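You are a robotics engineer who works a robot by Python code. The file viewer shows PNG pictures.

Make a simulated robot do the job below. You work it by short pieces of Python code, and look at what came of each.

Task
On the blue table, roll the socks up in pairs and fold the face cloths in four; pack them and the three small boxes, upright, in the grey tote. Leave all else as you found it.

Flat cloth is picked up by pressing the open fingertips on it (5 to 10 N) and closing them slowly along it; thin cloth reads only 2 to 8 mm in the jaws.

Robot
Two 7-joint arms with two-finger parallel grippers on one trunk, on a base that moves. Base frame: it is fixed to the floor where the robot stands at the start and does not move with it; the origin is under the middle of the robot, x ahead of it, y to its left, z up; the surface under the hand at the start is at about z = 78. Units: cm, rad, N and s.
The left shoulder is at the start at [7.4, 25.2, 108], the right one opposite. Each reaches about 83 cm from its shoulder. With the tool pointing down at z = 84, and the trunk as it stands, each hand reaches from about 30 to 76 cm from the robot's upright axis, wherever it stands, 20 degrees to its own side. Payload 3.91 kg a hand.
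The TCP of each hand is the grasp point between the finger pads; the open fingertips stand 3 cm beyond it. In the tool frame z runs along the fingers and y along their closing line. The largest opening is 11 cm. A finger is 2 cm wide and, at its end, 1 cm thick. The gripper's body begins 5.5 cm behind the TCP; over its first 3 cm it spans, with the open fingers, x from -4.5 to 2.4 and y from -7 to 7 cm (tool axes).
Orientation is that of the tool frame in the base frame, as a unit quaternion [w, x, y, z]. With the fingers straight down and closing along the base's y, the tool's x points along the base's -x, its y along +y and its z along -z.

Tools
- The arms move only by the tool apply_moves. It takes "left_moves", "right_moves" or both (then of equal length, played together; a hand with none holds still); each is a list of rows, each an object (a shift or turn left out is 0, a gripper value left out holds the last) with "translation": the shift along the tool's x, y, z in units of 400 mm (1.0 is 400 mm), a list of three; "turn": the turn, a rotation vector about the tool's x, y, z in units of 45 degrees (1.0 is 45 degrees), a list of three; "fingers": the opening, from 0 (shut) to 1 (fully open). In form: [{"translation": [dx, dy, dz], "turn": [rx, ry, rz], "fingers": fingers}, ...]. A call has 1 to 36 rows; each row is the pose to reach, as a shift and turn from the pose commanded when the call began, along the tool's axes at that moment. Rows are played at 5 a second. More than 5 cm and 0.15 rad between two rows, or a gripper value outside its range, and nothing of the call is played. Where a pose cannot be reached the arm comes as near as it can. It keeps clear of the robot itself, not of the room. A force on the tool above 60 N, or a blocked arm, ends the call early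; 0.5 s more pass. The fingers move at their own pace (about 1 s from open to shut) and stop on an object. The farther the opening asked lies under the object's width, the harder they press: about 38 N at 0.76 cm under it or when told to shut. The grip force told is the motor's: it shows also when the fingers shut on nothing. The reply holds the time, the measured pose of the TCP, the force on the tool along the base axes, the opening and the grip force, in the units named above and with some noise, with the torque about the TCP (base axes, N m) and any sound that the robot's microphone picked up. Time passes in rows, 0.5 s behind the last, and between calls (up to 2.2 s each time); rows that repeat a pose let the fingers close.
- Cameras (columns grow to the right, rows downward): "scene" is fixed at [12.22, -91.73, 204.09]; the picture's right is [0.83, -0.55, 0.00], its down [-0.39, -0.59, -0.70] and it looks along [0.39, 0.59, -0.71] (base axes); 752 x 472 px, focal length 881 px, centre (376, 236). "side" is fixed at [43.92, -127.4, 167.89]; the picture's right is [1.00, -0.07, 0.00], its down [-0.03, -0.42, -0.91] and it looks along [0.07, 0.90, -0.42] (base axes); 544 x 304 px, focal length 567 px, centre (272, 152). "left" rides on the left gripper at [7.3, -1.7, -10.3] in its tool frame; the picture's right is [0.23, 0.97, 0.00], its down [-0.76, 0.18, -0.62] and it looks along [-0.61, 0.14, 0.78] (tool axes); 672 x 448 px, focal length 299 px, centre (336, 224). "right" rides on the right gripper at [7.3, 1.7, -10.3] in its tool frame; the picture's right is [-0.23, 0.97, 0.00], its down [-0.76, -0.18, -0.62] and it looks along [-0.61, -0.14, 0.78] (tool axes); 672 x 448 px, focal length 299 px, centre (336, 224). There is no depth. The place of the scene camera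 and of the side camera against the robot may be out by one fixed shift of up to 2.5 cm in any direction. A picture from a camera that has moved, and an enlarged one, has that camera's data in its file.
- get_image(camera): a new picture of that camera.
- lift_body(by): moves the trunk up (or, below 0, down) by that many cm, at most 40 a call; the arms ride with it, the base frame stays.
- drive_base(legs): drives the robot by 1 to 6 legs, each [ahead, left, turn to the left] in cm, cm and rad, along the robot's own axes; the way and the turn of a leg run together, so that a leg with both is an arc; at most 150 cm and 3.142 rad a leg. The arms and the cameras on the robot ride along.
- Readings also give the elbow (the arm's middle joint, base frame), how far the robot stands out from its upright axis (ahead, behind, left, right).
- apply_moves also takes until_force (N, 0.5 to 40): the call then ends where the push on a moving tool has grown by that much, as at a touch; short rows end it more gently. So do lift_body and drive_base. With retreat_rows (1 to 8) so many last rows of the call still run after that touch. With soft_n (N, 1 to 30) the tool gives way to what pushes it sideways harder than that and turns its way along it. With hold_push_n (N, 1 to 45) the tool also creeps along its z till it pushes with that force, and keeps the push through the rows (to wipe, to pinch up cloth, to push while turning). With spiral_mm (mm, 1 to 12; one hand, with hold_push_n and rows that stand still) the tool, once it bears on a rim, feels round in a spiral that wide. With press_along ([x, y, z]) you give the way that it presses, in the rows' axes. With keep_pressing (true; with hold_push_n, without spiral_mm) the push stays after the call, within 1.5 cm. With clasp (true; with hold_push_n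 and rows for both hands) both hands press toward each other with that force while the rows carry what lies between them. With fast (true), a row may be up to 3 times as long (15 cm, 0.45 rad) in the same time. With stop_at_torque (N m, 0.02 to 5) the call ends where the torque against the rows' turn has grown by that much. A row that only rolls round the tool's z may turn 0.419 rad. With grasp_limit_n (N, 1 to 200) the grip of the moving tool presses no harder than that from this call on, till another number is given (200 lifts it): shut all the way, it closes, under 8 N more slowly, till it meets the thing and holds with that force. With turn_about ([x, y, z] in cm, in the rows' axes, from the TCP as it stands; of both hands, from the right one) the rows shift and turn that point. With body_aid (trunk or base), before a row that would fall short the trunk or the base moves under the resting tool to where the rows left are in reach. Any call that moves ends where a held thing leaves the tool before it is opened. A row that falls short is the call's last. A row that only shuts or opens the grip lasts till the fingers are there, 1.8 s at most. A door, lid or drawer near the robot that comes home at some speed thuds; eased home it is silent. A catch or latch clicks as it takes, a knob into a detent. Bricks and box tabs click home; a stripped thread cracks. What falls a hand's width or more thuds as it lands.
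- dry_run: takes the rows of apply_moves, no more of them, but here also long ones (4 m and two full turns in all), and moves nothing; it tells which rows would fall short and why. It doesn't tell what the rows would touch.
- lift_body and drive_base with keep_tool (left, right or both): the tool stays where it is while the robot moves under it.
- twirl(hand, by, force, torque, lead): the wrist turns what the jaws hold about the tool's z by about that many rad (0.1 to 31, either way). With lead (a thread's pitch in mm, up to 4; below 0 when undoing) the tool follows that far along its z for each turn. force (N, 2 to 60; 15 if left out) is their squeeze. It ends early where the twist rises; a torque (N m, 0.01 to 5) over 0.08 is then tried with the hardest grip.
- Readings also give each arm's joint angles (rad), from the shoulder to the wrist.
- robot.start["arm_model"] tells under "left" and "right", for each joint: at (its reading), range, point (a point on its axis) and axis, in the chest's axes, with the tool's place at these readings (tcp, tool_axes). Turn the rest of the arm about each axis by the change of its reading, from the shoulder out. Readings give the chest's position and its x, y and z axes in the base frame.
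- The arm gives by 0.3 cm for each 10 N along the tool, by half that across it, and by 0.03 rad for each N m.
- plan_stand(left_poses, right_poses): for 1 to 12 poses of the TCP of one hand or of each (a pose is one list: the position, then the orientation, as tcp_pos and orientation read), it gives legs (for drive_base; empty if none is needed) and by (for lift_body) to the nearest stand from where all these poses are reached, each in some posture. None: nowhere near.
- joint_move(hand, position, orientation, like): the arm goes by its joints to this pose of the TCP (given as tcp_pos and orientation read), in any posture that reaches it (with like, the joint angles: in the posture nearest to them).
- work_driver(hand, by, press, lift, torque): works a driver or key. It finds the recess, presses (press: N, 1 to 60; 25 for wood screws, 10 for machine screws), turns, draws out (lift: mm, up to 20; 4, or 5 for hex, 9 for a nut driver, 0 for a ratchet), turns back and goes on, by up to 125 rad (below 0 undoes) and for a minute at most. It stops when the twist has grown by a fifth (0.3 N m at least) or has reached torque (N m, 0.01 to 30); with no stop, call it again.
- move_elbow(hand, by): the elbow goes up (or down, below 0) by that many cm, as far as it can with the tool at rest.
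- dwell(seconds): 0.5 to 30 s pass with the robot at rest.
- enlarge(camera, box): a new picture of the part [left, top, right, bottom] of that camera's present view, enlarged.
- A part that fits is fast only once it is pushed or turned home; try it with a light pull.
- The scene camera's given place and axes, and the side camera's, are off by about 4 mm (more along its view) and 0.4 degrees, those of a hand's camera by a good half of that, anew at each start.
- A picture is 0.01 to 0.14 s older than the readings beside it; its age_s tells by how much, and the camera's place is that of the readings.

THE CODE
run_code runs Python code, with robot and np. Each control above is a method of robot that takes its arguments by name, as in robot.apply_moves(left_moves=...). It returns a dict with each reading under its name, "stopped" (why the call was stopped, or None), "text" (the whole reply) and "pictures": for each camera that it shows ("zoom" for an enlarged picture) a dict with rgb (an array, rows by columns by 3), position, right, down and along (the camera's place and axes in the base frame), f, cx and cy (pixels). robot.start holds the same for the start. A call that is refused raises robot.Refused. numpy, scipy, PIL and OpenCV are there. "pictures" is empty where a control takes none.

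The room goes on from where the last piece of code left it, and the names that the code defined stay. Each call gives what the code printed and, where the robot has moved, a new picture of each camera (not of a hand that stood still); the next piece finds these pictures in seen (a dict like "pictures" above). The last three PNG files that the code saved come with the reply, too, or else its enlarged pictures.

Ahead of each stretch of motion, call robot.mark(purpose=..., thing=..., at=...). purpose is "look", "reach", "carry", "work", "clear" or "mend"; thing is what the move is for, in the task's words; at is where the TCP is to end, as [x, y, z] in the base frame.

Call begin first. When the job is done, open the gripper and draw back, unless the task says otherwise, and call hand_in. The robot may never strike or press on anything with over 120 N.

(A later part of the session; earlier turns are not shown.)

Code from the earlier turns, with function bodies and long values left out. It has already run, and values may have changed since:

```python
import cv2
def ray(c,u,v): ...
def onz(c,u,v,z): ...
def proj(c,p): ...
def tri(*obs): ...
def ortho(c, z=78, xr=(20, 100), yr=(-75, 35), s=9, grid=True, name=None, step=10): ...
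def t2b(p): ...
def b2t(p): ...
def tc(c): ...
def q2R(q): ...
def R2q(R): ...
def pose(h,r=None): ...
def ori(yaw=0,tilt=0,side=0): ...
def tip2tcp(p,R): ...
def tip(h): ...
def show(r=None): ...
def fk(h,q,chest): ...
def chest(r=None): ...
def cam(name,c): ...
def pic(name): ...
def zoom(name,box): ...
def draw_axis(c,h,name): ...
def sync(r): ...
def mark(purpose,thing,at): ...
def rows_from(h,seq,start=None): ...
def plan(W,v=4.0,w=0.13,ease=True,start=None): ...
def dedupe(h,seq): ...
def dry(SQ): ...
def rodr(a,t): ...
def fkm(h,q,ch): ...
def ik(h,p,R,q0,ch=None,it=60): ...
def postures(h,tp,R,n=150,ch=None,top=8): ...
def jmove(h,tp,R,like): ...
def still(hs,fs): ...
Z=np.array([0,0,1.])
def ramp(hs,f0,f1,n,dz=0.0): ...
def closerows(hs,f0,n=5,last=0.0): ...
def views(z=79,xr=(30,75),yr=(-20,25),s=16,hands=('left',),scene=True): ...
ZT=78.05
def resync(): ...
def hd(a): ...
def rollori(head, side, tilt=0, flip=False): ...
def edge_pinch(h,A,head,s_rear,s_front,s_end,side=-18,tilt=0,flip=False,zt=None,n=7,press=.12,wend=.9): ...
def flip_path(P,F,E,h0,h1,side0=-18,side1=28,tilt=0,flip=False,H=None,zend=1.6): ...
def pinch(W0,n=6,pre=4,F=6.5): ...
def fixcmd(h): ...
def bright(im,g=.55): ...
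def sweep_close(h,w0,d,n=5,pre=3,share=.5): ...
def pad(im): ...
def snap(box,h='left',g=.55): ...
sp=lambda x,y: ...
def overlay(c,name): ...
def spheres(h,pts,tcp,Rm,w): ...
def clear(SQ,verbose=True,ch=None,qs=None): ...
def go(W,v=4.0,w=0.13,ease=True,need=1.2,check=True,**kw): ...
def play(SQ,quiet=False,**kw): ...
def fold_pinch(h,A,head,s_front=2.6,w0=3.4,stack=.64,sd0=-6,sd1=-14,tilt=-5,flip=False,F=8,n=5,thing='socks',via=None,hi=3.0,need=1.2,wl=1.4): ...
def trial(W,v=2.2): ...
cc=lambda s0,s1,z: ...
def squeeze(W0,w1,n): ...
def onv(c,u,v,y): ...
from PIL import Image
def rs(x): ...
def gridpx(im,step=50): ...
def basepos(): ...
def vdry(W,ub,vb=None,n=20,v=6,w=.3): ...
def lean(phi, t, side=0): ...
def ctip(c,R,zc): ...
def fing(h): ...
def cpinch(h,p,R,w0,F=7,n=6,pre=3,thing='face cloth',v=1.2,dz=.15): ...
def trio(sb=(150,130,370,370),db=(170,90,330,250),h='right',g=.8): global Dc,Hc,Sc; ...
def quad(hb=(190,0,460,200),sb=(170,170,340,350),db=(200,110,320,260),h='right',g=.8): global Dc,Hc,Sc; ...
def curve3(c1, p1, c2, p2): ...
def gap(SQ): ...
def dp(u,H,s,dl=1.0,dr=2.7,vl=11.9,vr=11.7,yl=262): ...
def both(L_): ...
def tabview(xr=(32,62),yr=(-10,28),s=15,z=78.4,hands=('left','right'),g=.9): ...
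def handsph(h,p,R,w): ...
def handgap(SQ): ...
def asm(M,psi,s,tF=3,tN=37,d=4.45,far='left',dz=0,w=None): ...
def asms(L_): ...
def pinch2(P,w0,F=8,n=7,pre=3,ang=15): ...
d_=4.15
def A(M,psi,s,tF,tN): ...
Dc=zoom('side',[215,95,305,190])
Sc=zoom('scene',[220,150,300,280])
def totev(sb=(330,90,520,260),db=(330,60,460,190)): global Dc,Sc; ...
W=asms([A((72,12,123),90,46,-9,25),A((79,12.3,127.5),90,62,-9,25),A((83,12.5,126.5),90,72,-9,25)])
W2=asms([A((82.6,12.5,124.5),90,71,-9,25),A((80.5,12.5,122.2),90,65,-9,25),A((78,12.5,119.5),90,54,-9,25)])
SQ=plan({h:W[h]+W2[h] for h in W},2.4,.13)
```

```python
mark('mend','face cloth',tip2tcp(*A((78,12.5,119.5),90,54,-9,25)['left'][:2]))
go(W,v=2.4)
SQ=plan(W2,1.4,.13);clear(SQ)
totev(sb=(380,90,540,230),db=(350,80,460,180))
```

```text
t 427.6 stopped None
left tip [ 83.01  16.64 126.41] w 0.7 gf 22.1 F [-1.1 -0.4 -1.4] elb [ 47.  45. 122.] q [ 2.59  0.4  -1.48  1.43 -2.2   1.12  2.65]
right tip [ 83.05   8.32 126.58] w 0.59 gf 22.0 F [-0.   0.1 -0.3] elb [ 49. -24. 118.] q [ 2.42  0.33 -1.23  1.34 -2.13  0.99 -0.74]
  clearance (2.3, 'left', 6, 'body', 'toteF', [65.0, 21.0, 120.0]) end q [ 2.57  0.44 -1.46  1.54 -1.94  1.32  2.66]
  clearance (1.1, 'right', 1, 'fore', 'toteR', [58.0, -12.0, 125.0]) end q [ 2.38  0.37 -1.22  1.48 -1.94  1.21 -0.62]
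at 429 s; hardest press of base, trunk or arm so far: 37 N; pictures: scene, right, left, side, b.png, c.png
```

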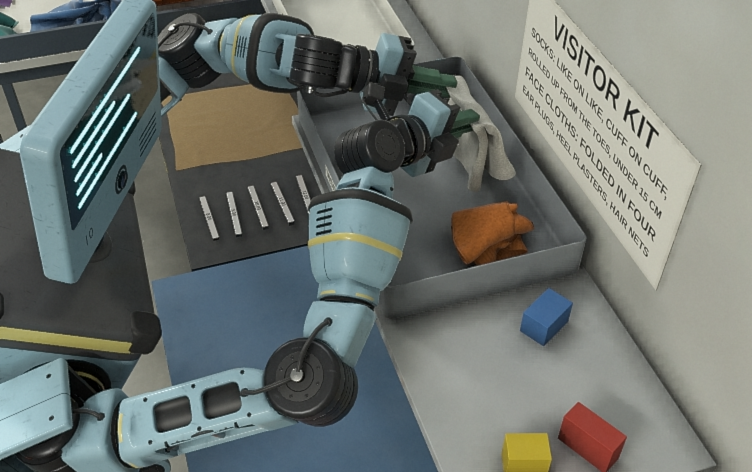

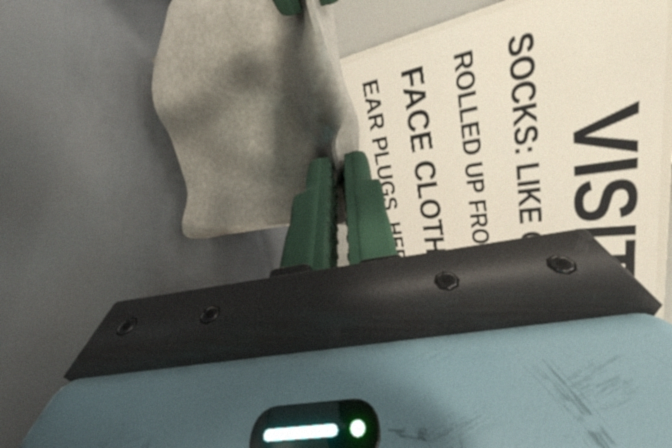

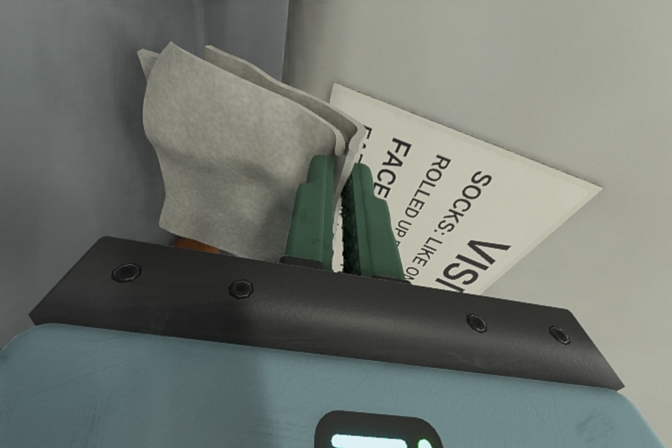

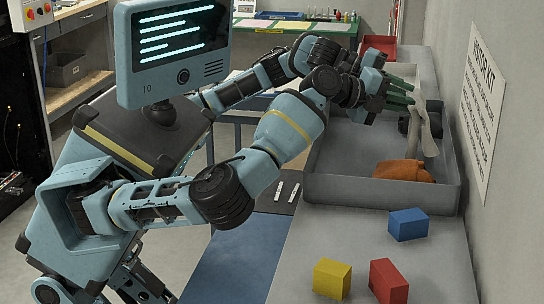

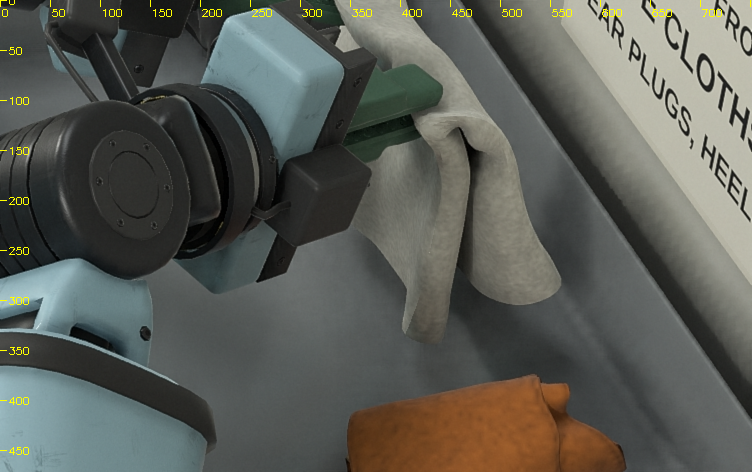

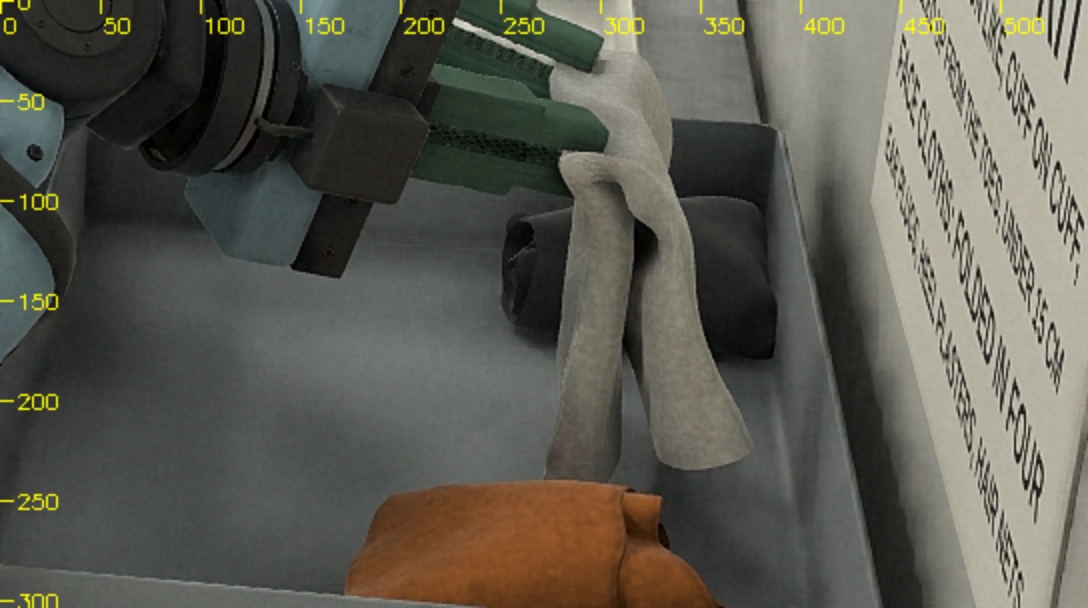

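```python
W2=asms([A((82.4,12.5,124.9),90,71,-9,25),A((79.8,12.5,123.7),90,67,-9,25),A((77.6,12.5,121.6),90,59,-9,25),A((75.5,12.5,118.2),90,46,-9,25)])
SQ=plan(W2,1.5,.13);clear(SQ)
go(W2,v=1.5,need=1.0)
totev(sb=(380,120,520,230),db=(350,100,460,180))
```

```text
clearance (1.4, 'left', 8, 'body', 'toteF', [64.0, 16.0, 119.0]) end q [ 2.58  0.44 -1.44  1.53 -1.81  1.41  2.65]
  clearance (1.5, 'right', 8, 'body', 'toteF', [64.0, 7.0, 119.0]) end q [ 2.39  0.37 -1.2   1.49 -1.83  1.3  -0.59]
t 431.5 stopped None
left tip [ 75.48  16.59 118.16] w 0.66 gf 20.1 F [-1.  -0.2 -0.1] elb [ 47.  46. 122.] q [ 2.58  0.44 -1.44  1.53 -1.8   1.4   2.65]
right tip [ 75.58   8.35 118.35] w 0.53 gf 37.5 F [ 0.1 -0.1  0.2] elb [ 49. -25. 118.] q [ 2.4   0.37 -1.21  1.49 -1.83  1.3  -0.59]
at 432 s; hardest press of base, trunk or arm so far: 37 N; pictures: scene, right, left, side, b.png, c.png
```

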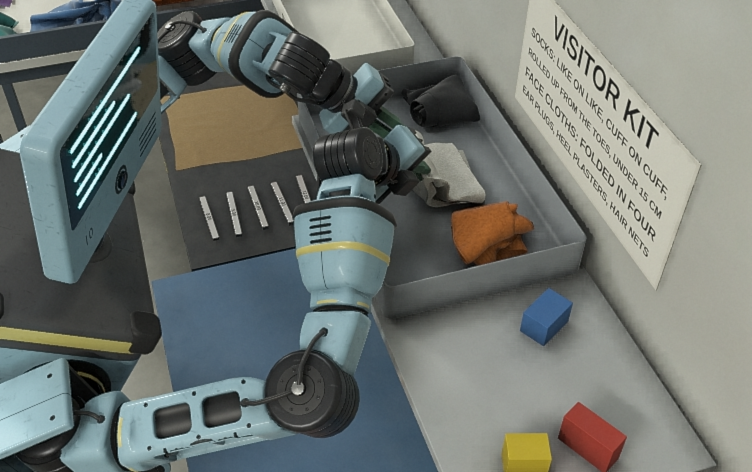

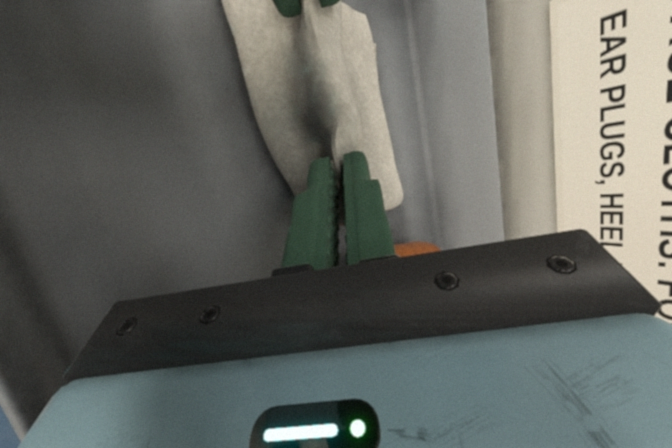

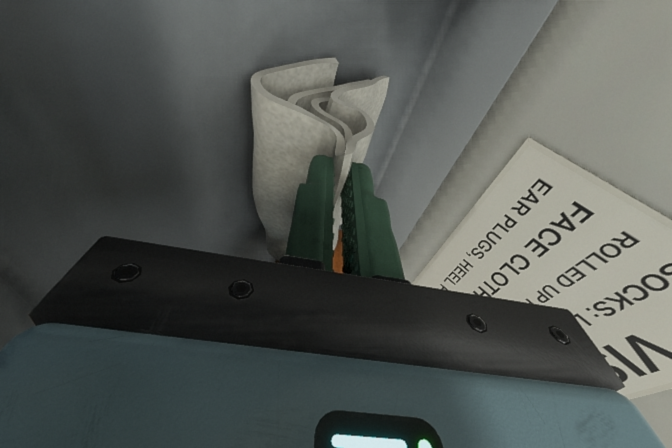

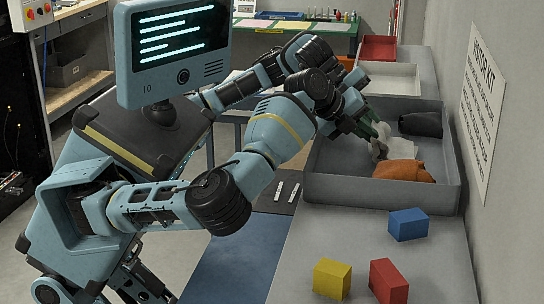

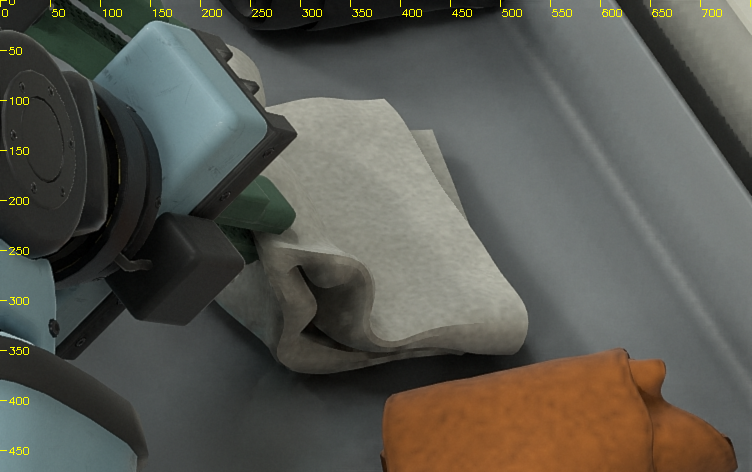

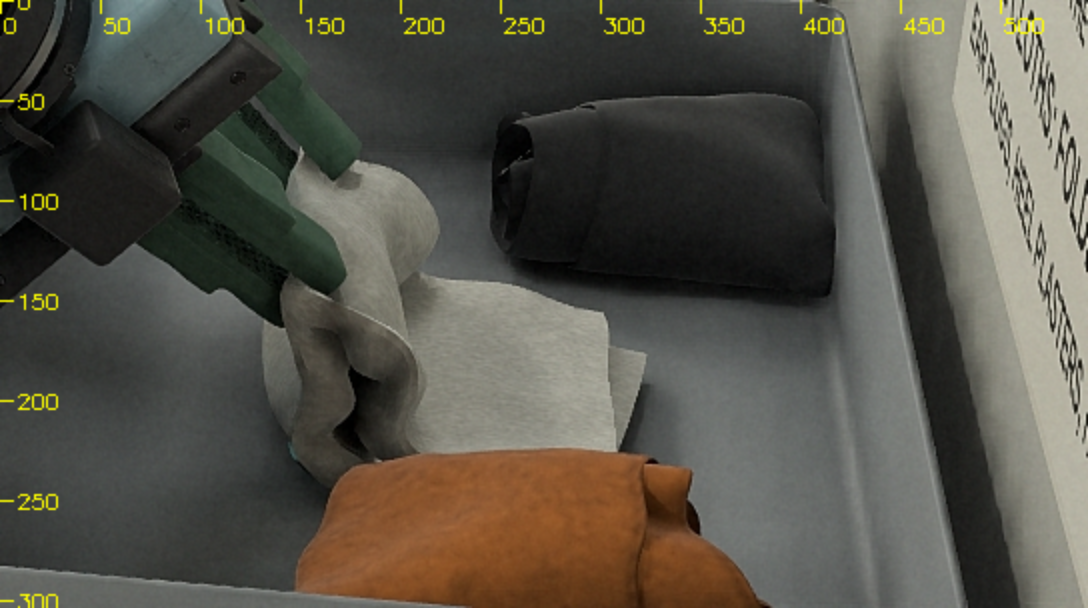

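```python
W2=asms([A((72.5,12.3,118.1),90,41,-9,25),A((69.3,12.0,117.4),90,36,-9,25)])
SQ=plan(W2,1.5,.13);clear(SQ)
mark('carry','face cloth',tip2tcp(*W2['left'][-1][:2]))
go(W2,v=1.5,need=1.0)
totev(sb=(360,120,500,230),db=(335,100,445,180))
```

```text
clearance (0.4, 'left', 1, 'body', 'toteF', [63.0, 20.0, 119.0]) end q [ 2.61  0.45 -1.39  1.61 -1.62  1.55  2.72]
  clearance (0.0, 'right', 2, 'body', 'toteF', [63.0, 2.0, 119.0]) end q [ 2.42  0.41 -1.17  1.61 -1.67  1.44 -0.47]
  clearance (0.4, 'left', 1, 'body', 'toteF', [63.0, 20.0, 119.0]) end q [ 2.61  0.45 -1.39  1.61 -1.62  1.55  2.72]
  clearance (0.0, 'right', 2, 'body', 'toteF', [63.0, 2.0, 119.0]) end q [ 2.42  0.41 -1.17  1.61 -1.67  1.44 -0.47]
Traceback (most recent call last):
  File "code149", line 4, in <module>
    go(W2,v=1.5,need=1.0)
    ~~^^^^^^^^^^^^^^^^^^^
  File "code46", line 32, in go
    if c<need: clear(SQ);raise RuntimeError('too close')
                         ^^^^^^^^^^^^^^^^^^^^^^^^^^^^^^^
RuntimeError: too close
at 432 s; hardest press of base, trunk or arm so far: 37 N; pictures: none, as the robot has not moved
```

```python
W2=asms([A((74.6,12.4,119.6),90,39,-9,25),A((71.3,12.2,119.6),90,35,-9,25),A((68.7,12.0,117.8),90,33,-9,25)])
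SQ=plan(W2,1.5,.13);clear(SQ)
go(W2,v=1.5,need=1.0)
totev(sb=(360,120,500,230),db=(335,100,445,180))
```

```text
clearance (1.9, 'left', 0, 'body', 'toteF', [64.0, 16.0, 120.0]) end q [ 2.62  0.43 -1.38  1.57 -1.57  1.59  2.71]
  clearance (2.0, 'right', 0, 'body', 'toteF', [64.0, 7.0, 120.0]) end q [ 2.43  0.4  -1.16  1.57 -1.62  1.48 -0.47]
t 433.4 stopped None
left tip [ 68.72  16.12 117.76] w 0.63 gf 19.5 F [-0.8 -0.   0. ] elb [ 46.  46. 123.] q [ 2.62  0.43 -1.37  1.57 -1.58  1.6   2.71]
right tip [ 68.8    7.89 117.88] w 0.49 gf 37.6 F [ 0.2 -0.   0. ] elb [ 49. -26. 119.] q [ 2.43  0.39 -1.15  1.56 -1.62  1.48 -0.47]
at 433 s; hardest press of base, trunk or arm so far: 37 N; pictures: scene, right, left, side, b.png, c.png
```

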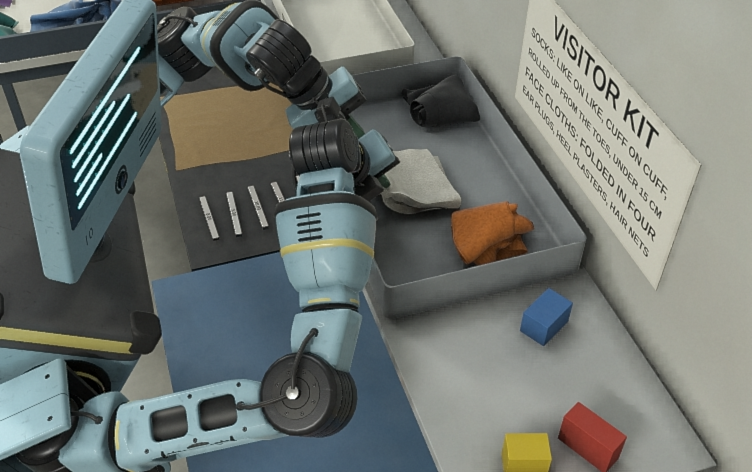

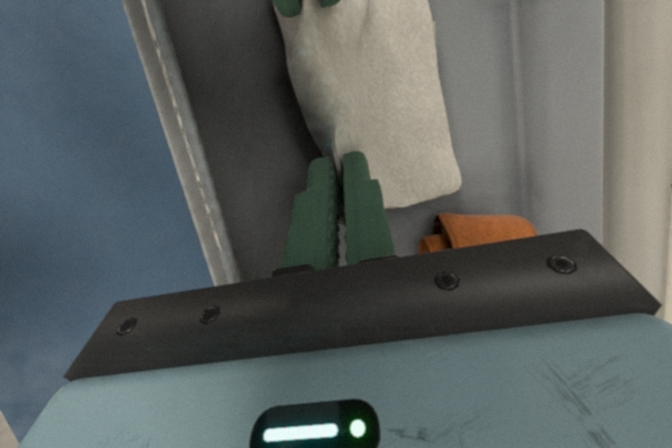

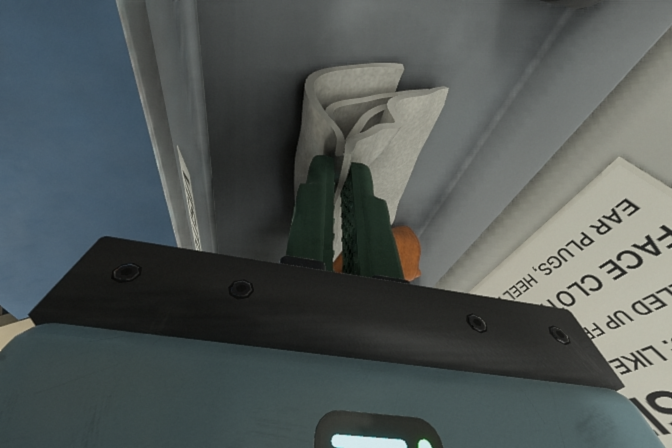

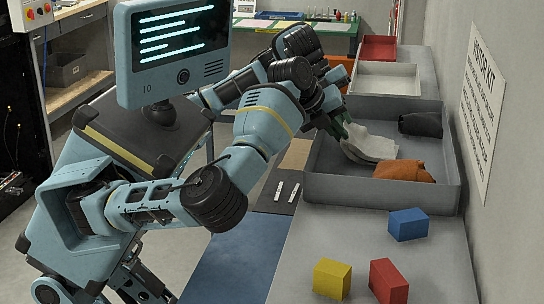

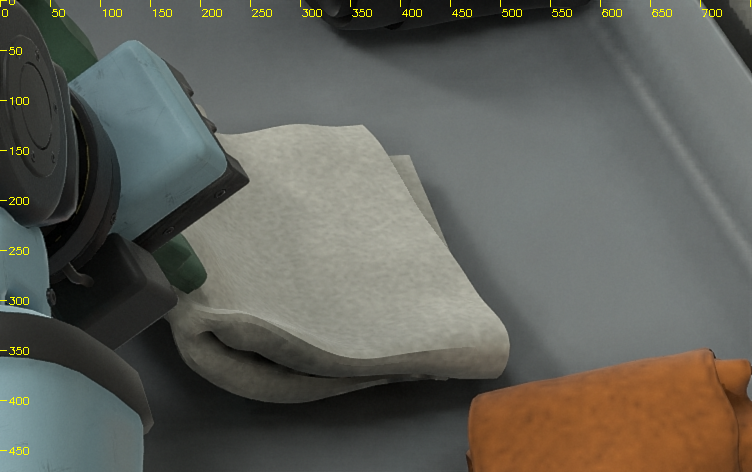

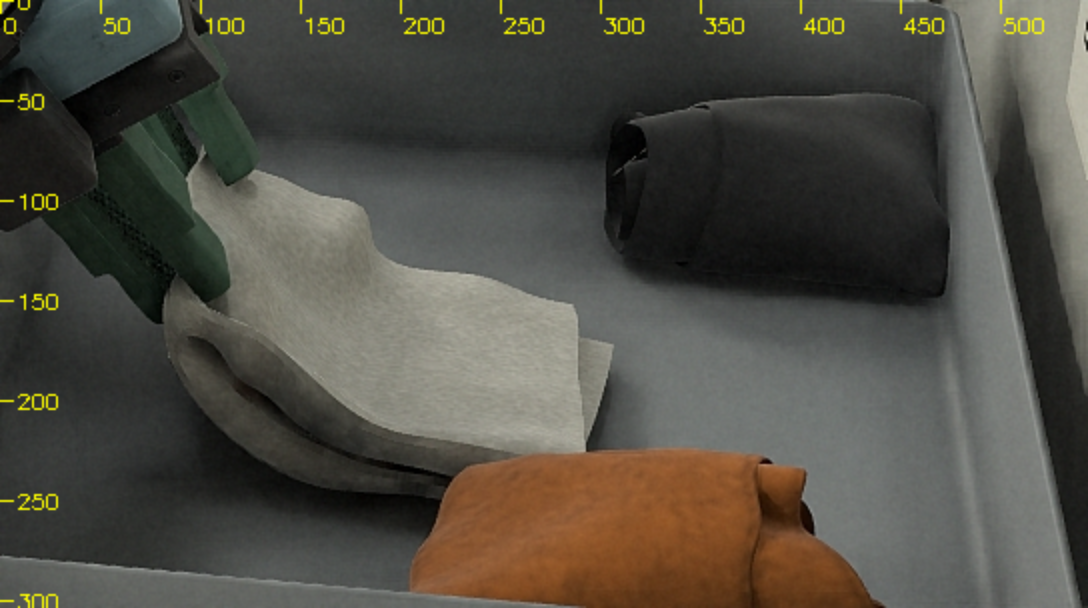

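```python
def Aw(M,psi,s,tF,tN,w,d=None): return asm(M,psi,s,tF,tN,d=d or d_,dz=.12,w=w)
W=asms([Aw((68.7,12,118.1),90,33,-9,25,2.0),Aw((68.3,12,119.2),90,33,-9,25,3.0),Aw((67,12,124),90,33,-9,25,3.4,5.5)])
SQ=plan(W,1.5,.13);clear(SQ)
mark('clear','face cloth',tip2tcp(*W['left'][-1][:2]))
go(W,v=1.8,need=1.0)
totev(sb=(340,120,480,230),db=(325,100,435,180))
L=pic('left');Image.fromarray(ortho(L,z=113,xr=(60,92),yr=(-4,30),s=18,step=2)).save('a.png')
```

```text
clearance (4.2, 'left', 0, 'body', 'toteF', [58.0, 20.0, 121.0]) end q [ 2.71  0.41 -1.32  1.46 -1.51  1.69  2.64]
  clearance (2.8, 'right', 0, 'body', 'toteF', [63.0, 0.0, 122.0]) end q [ 2.54  0.38 -1.1   1.47 -1.55  1.58 -0.51]
t 435.0 stopped None
left tip [ 67.01  17.48 123.91] w 3.25 gf 0.1 F [-1.1 -0.1  0.1] elb [ 45.  45. 126.] q [ 2.72  0.41 -1.34  1.46 -1.5   1.68  2.64]
right tip [ 67.02   6.48 124.02] w 3.25 gf 0.1 F [ 0.  -0.1 -0.5] elb [ 47. -26. 122.] q [ 2.53  0.38 -1.1   1.47 -1.55  1.58 -0.51]
at 435 s; hardest press of base, trunk or arm so far: 37 N; pictures: scene, right, left, side, b.png, c.png, a.png
```

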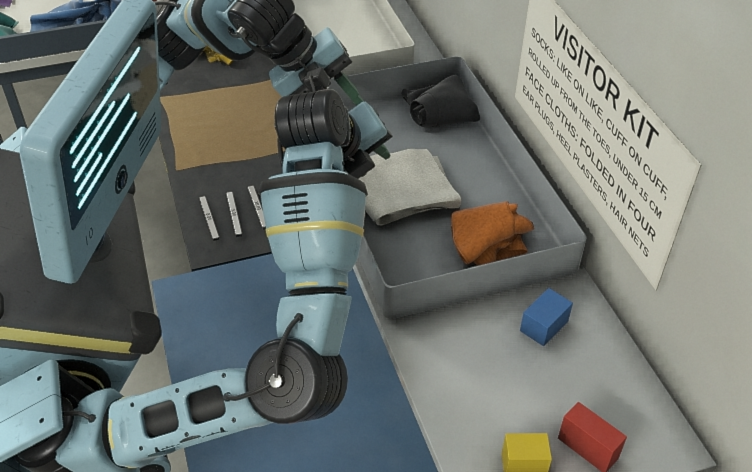

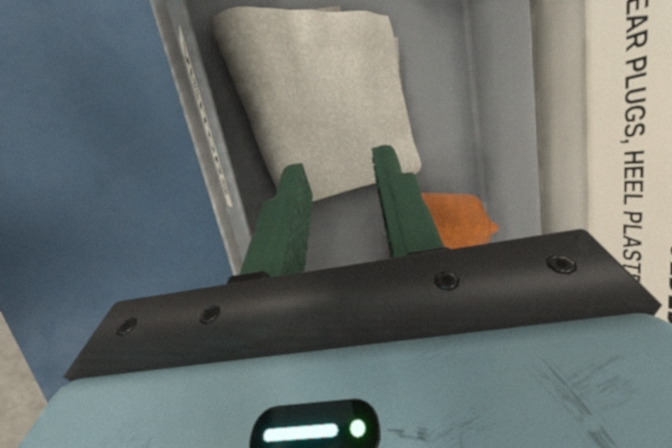

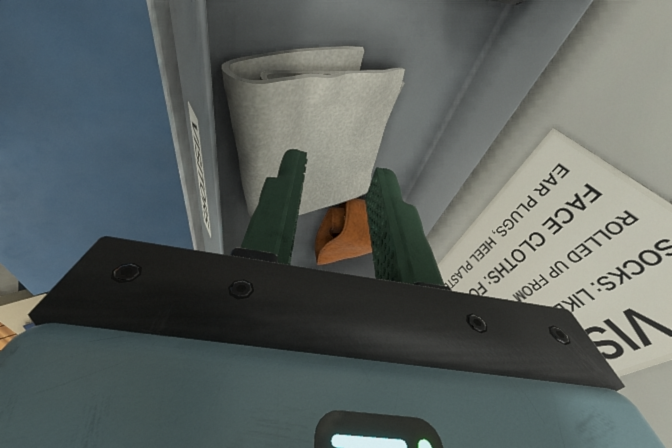

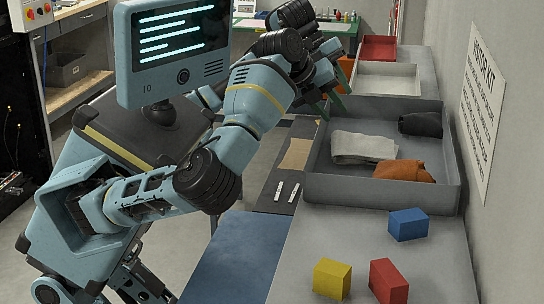

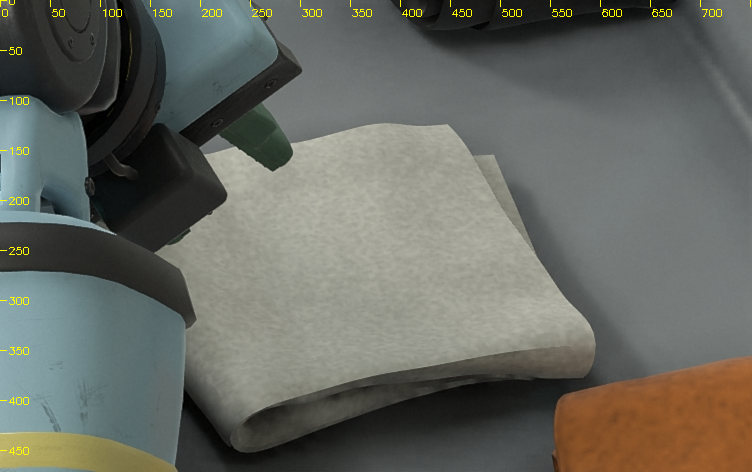

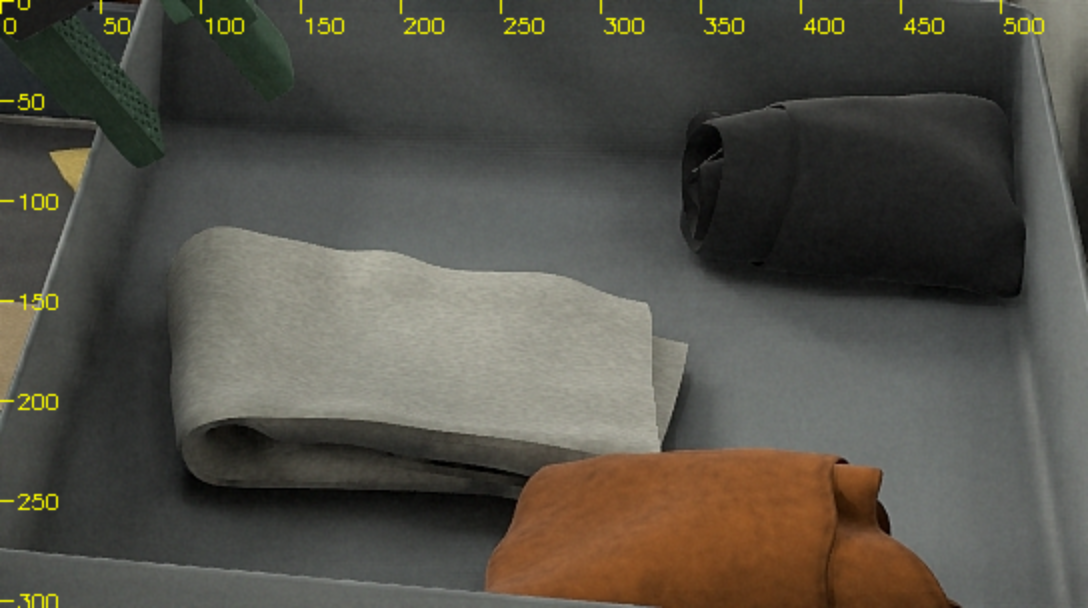

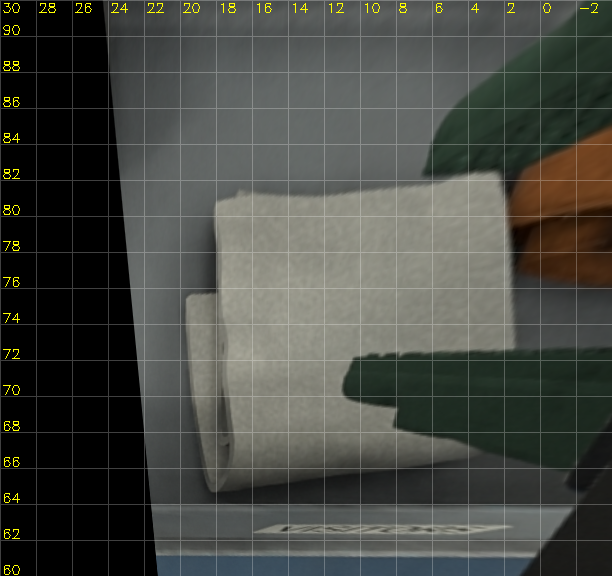

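```python
print('white top corners',tri((Sc,447,125),(Dc,324,151)),tri((Sc,494,155),(Dc,343,172)),'bottom',onz(L,362,48,112.55),'fold',tri((Sc,245,450),(Dc,100,241)))
mark('reach','face cloth',tip2tcp(np.array((68,-6,87)),lean(5,56)))
r=robot.drive_base(legs=[[-12,0,0]]);sync(r);print(basepos(),r['stopped'],tip('left'),tip('right'))
W={'left':[((51,25,120),ori(225,-25,20),3.4),((50,29,108),lean(-15,55),3.4),((50,30,101),lean(-50,72),3.4)],
   'right':[((51,-2,116),ori(235,-35,25),4),((55,-6,98),lean(15,54),4),((67,-6,87.5),lean(5,56),4)]}
SQ=plan(W,4.2,.145);clear(SQ);dry(SQ);print(handgap(SQ))
```

```text
white top corners (array([ 79.02,  17.56, 113.98]), array([0.03, 0.03])) (array([ 80.29,  15.99, 113.4 ]), array([0.1, 0.1])) bottom [ 75.70641956  19.4278603  112.55      ] fold (array([ 66.67,   4.03, 113.16]), array([0.22, 0.22]))
(array([-0.25917909,  9.91400152]), np.float64(-0.4720013817153763)) None [ 55.06509454  17.55738117 123.86435648] [ 55.14551857   6.53533496 124.03316058]
  clearance (11.1, 'left', 18, 'body', 'shelf', [51.0, 40.0, 106.0]) end q [ 2.17  1.45 -1.63  2.31 -1.53  0.31 -0.04]
  clearance (5.2, 'right', 16, 'cam', 'shelf', [56.0, -9.0, 104.0]) end q [ 1.8   0.68 -1.41  1.84 -2.72  1.17  1.24]
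19 rows: every row is in reach
[ 6.6  9.4 12.1 14.4 15.6 16.5 18.4 20.3 22.3 23.2 24.  24.9 25.7 26.8
 27.  27.4 27.8 28.6 28.9]
at 437 s; hardest press of base, trunk or arm so far: 37 N; pictures: scene, right, left, side
```

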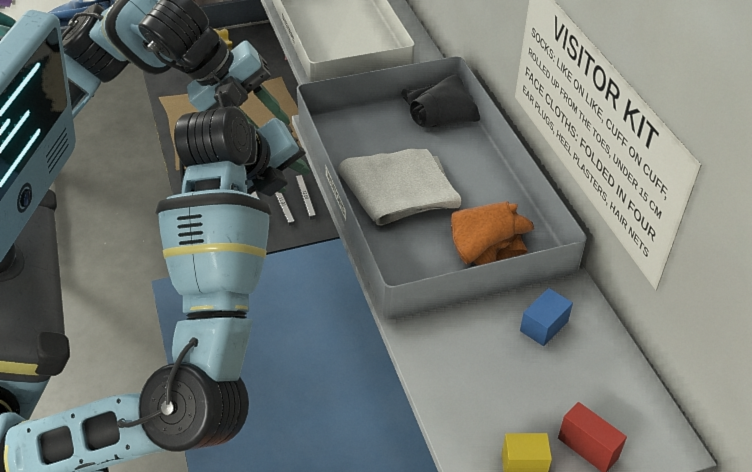

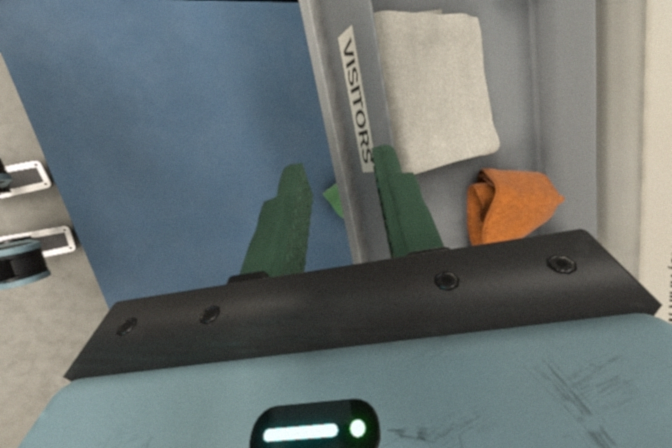

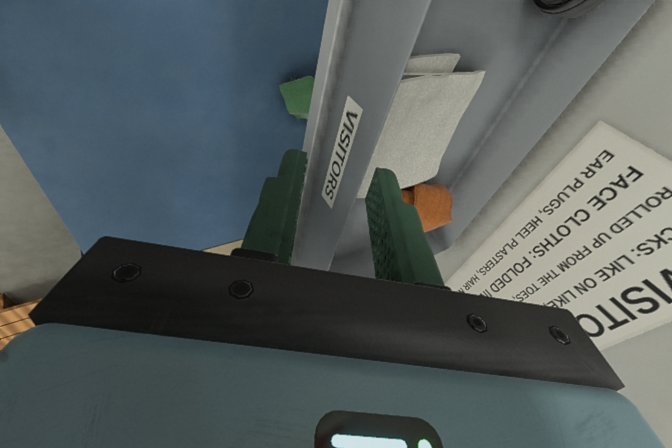

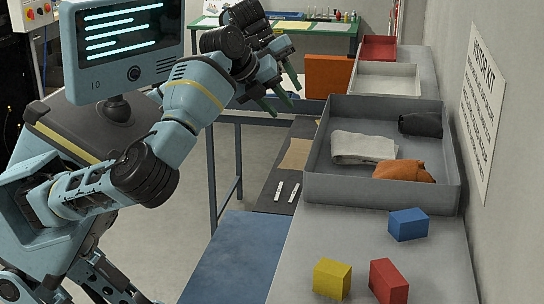

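```python
go(W,v=4.2,w=.145)
L=pic('left');Rr=pic('right')
```

```text
t 441.0 stopped None
left tip [ 49.93  30.01 101.04] w 3.25 gf 0.0 F [-0.3 -0.5 -0.5] elb [ 14.  67. 108.] q [ 2.13  1.45 -1.58  2.31 -1.54  0.31 -0.03]
right tip [67.01 -6.   87.51] w 3.85 gf 0.1 F [0.2 0.2 0.3] elb [ 33. -34.  99.] q [ 1.8   0.68 -1.4   1.84 -2.71  1.17  1.23]
at 441 s; hardest press of base, trunk or arm so far: 37 N; pictures: scene, right, left, side
```

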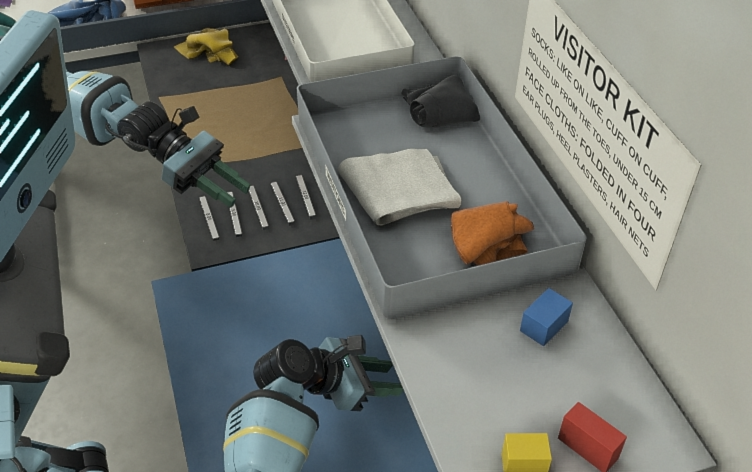

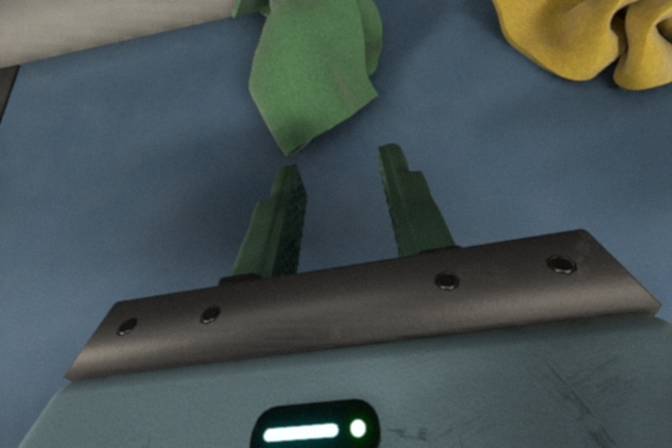

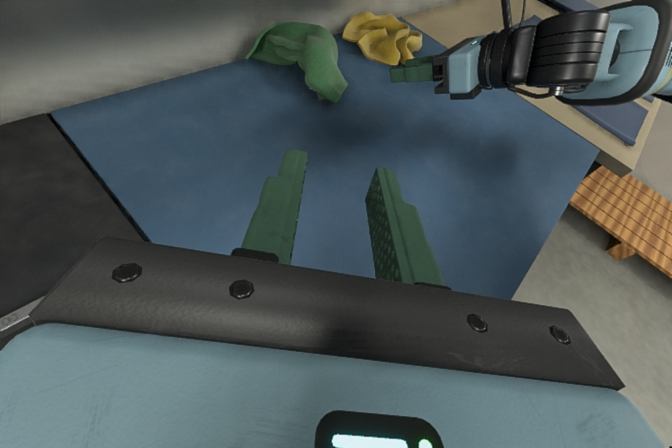

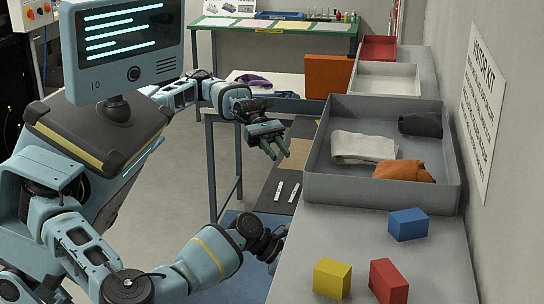

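```python
Rg=zoom('right',[250,50,410,165]);Lg=zoom('left',[240,10,380,110]);Ly=zoom('left',[335,5,430,70]);Ry=zoom('right',[485,0,672,110])
Image.fromarray(np.hstack([gridpx(bright(Lg['rgb'],.65)),gridpx(bright(Rg['rgb'],.65))])).save('a.png')
Image.fromarray(np.hstack([gridpx(bright(Ly['rgb'],.8)),gridpx(bright(Ry['rgb'],.8))])).save('b.png')
```

```text
at 441 s; hardest press of base, trunk or arm so far: 37 N; pictures: a.png, b.png
```

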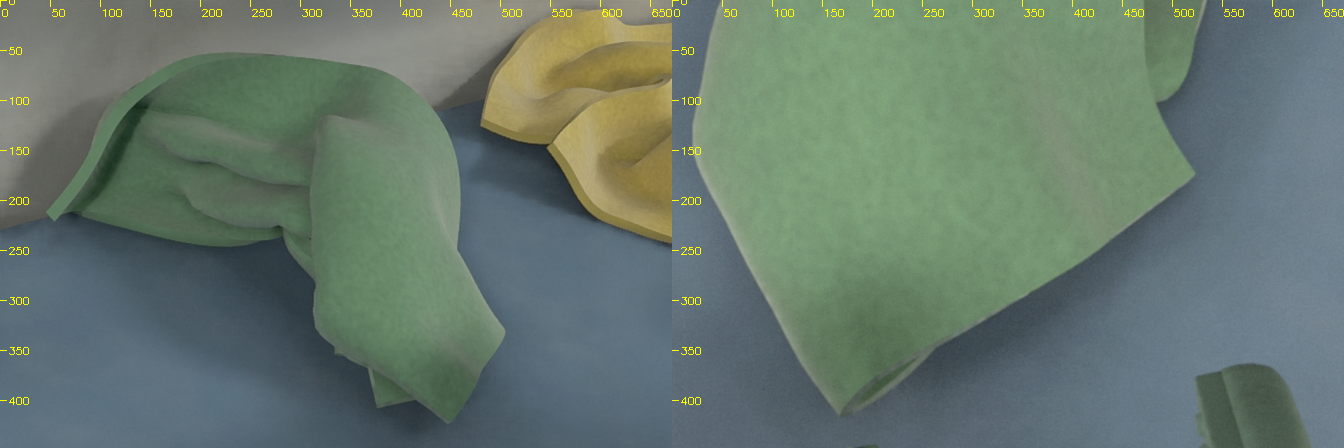

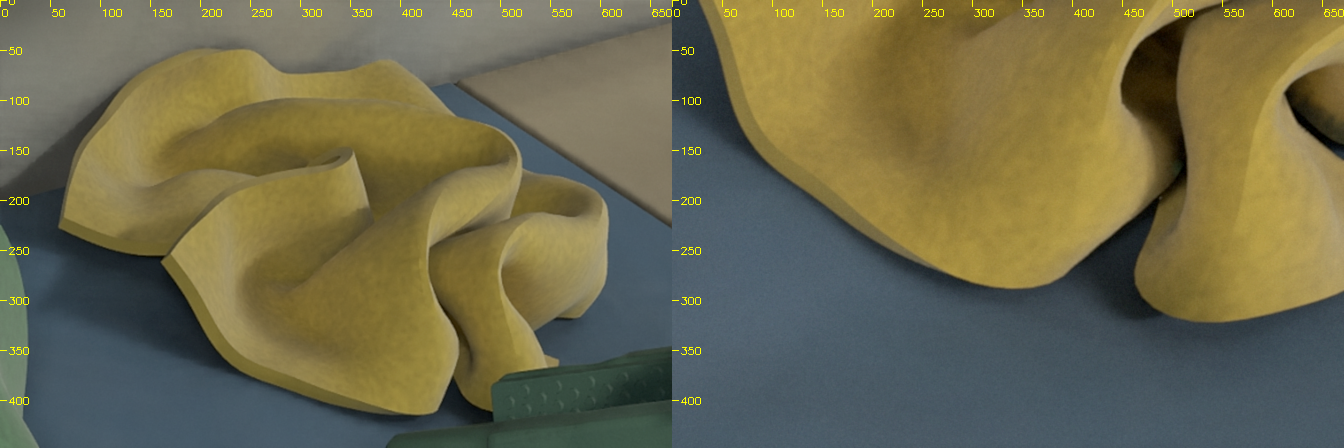

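```python
print('r1',tri((Rg,523,174),(Lg,505,332)))
print('tip',tri((Rg,168,414),(Lg,449,423)))
E=curve3(Rg,[(470,217),(410,262),(340,303),(260,350)],Lg,[(505,332),(483,368),(468,398),(449,423)])
E=curve3(Rg,[(500,135),(484,100),(472,50),(468,0)],Lg,[(505,332),(480,292),(458,250),(445,200),(440,150)])
o=[bright(ortho(c_,z=78.7,xr=(70,86),yr=(-14,4),s=36,step=2),.7) for c_ in (Rg,Lg)]
Image.fromarray(np.hstack(o)).save('v.png')
```

```text
r1 (array([77.63, -8.47, 78.69]), array([0.82, 0.82]))
tip (array([73.17, -0.33, 79.18]), array([0.31, 0.31]))
(470, 217) (array([76.57, -7.25, 79.37]), array([0.53, 0.53])) 0
(410, 262) (array([75.45, -5.94, 80.14]), array([0.25, 0.25])) 0
(340, 303) (array([74.32, -4.53, 81.03]), array([0.05, 0.05])) 0
(260, 350) (array([73.43, -2.89, 81.24]), array([0., 0.])) 28
(500, 135) (array([78.99, -8.  , 79.65]), array([0.01, 0.01])) 46
(484, 100) (array([79.49, -7.73, 80.23]), array([0., 0.])) 61
(472, 50) (array([80.17, -7.59, 80.94]), array([0., 0.])) 80
(468, 0) (array([80.79, -7.62, 81.63]), array([0.01, 0.01])) 98
at 441 s; hardest press of base, trunk or arm so far: 37 N; pictures: v.png
```

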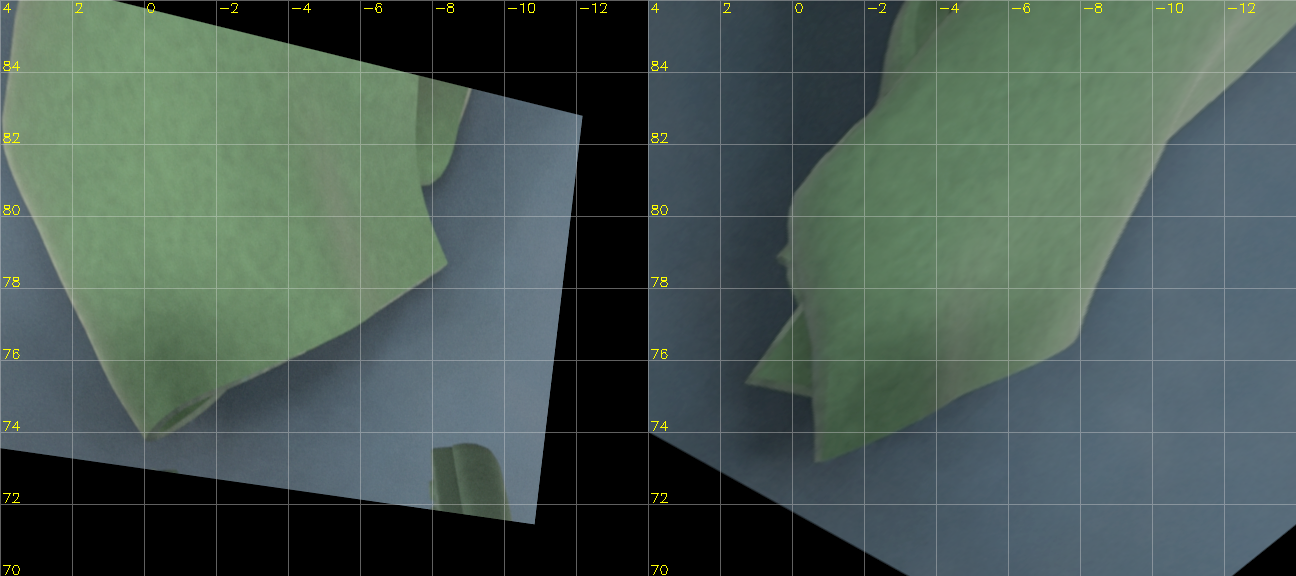

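```python
R=lean(-10,52);pG=ctip((78.75,-7.0),R,ZT+.35);print(pG)
resync();mark('reach','face cloth',tip2tcp(pG,R))
go({'right':[(pG-hd(-10)*4+Z*6.5,R,3.8),(pG+Z*3.6,R,3.8)]},v=3,need=1.2)
Rr=pic('right');Image.fromarray(np.hstack([bright(Rr['rgb'],.7),bright(cv2.resize(ortho(Rr,z=78.6,xr=(72,86),yr=(-14,2),s=32,step=2),(512,448)),.7)])).save('a.png')
```

```text
[79.35630819 -7.10690849 79.18801075]
t 442.8 stopped None
right tip [79.27 -7.11 82.84] w 3.85 gf 0.1 F [0.1 0.  0.3] elb [ 38. -23.  99.] q [ 1.81  0.31 -1.37  1.1  -2.7   1.05  1.18]
at 443 s; hardest press of base, trunk or arm so far: 37 N; pictures: scene, right, side, a.png
```

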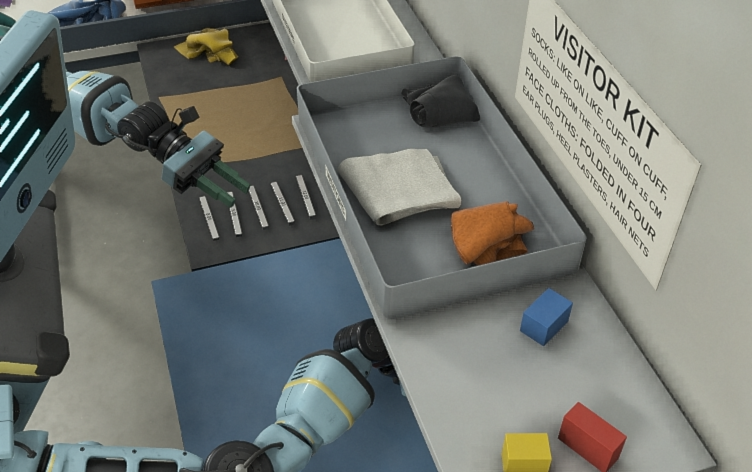

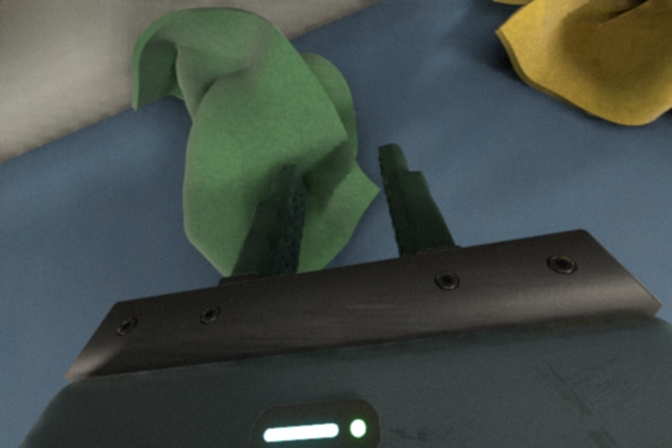

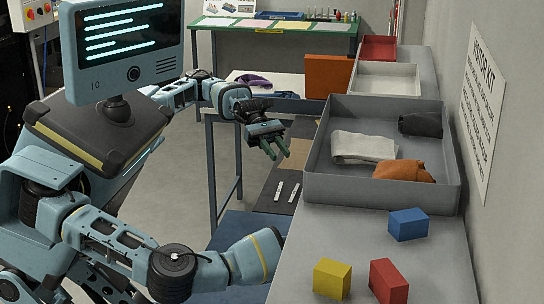

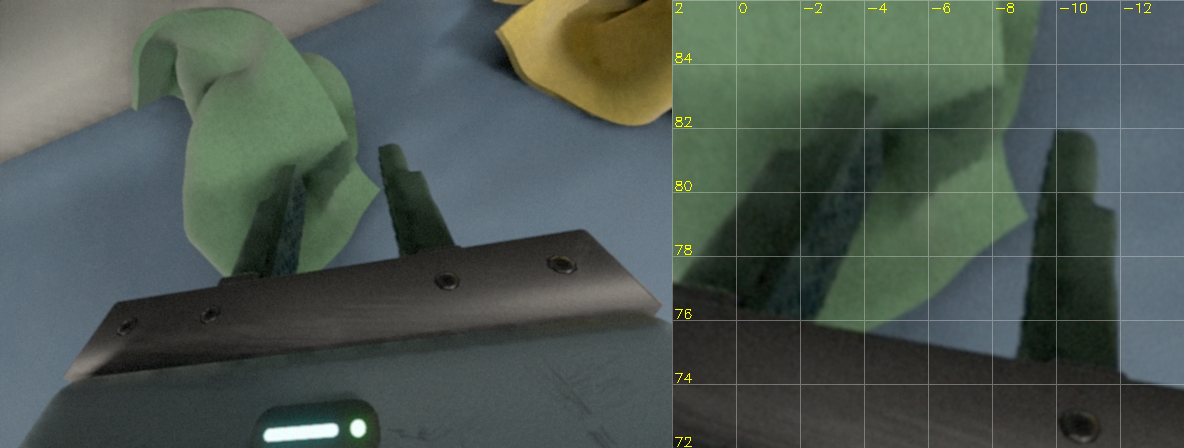

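```python
pG=pG+np.array([.35,-.6,0])
go({'right':[(pG+Z*.45,R,3.8)]},v=1.2,need=.3)
Rr=zoom('right',[220,70,460,230]);Lg=zoom('left',[290,40,380,110]);Image.fromarray(np.hstack([bright(Rr['rgb'],.55),bright(Lg['rgb'],.6)])).save('a.png')
```

```text
t 444.3 stopped None
right tip [79.67 -7.67 79.71] w 3.85 gf 0.2 F [ 0.  -0.5  1.6] elb [ 38. -23.  98.] q [ 1.79  0.3  -1.44  1.03 -2.7   0.96  1.23]
at 446 s; hardest press of base, trunk or arm so far: 37 N; pictures: scene, right, side, a.png
```

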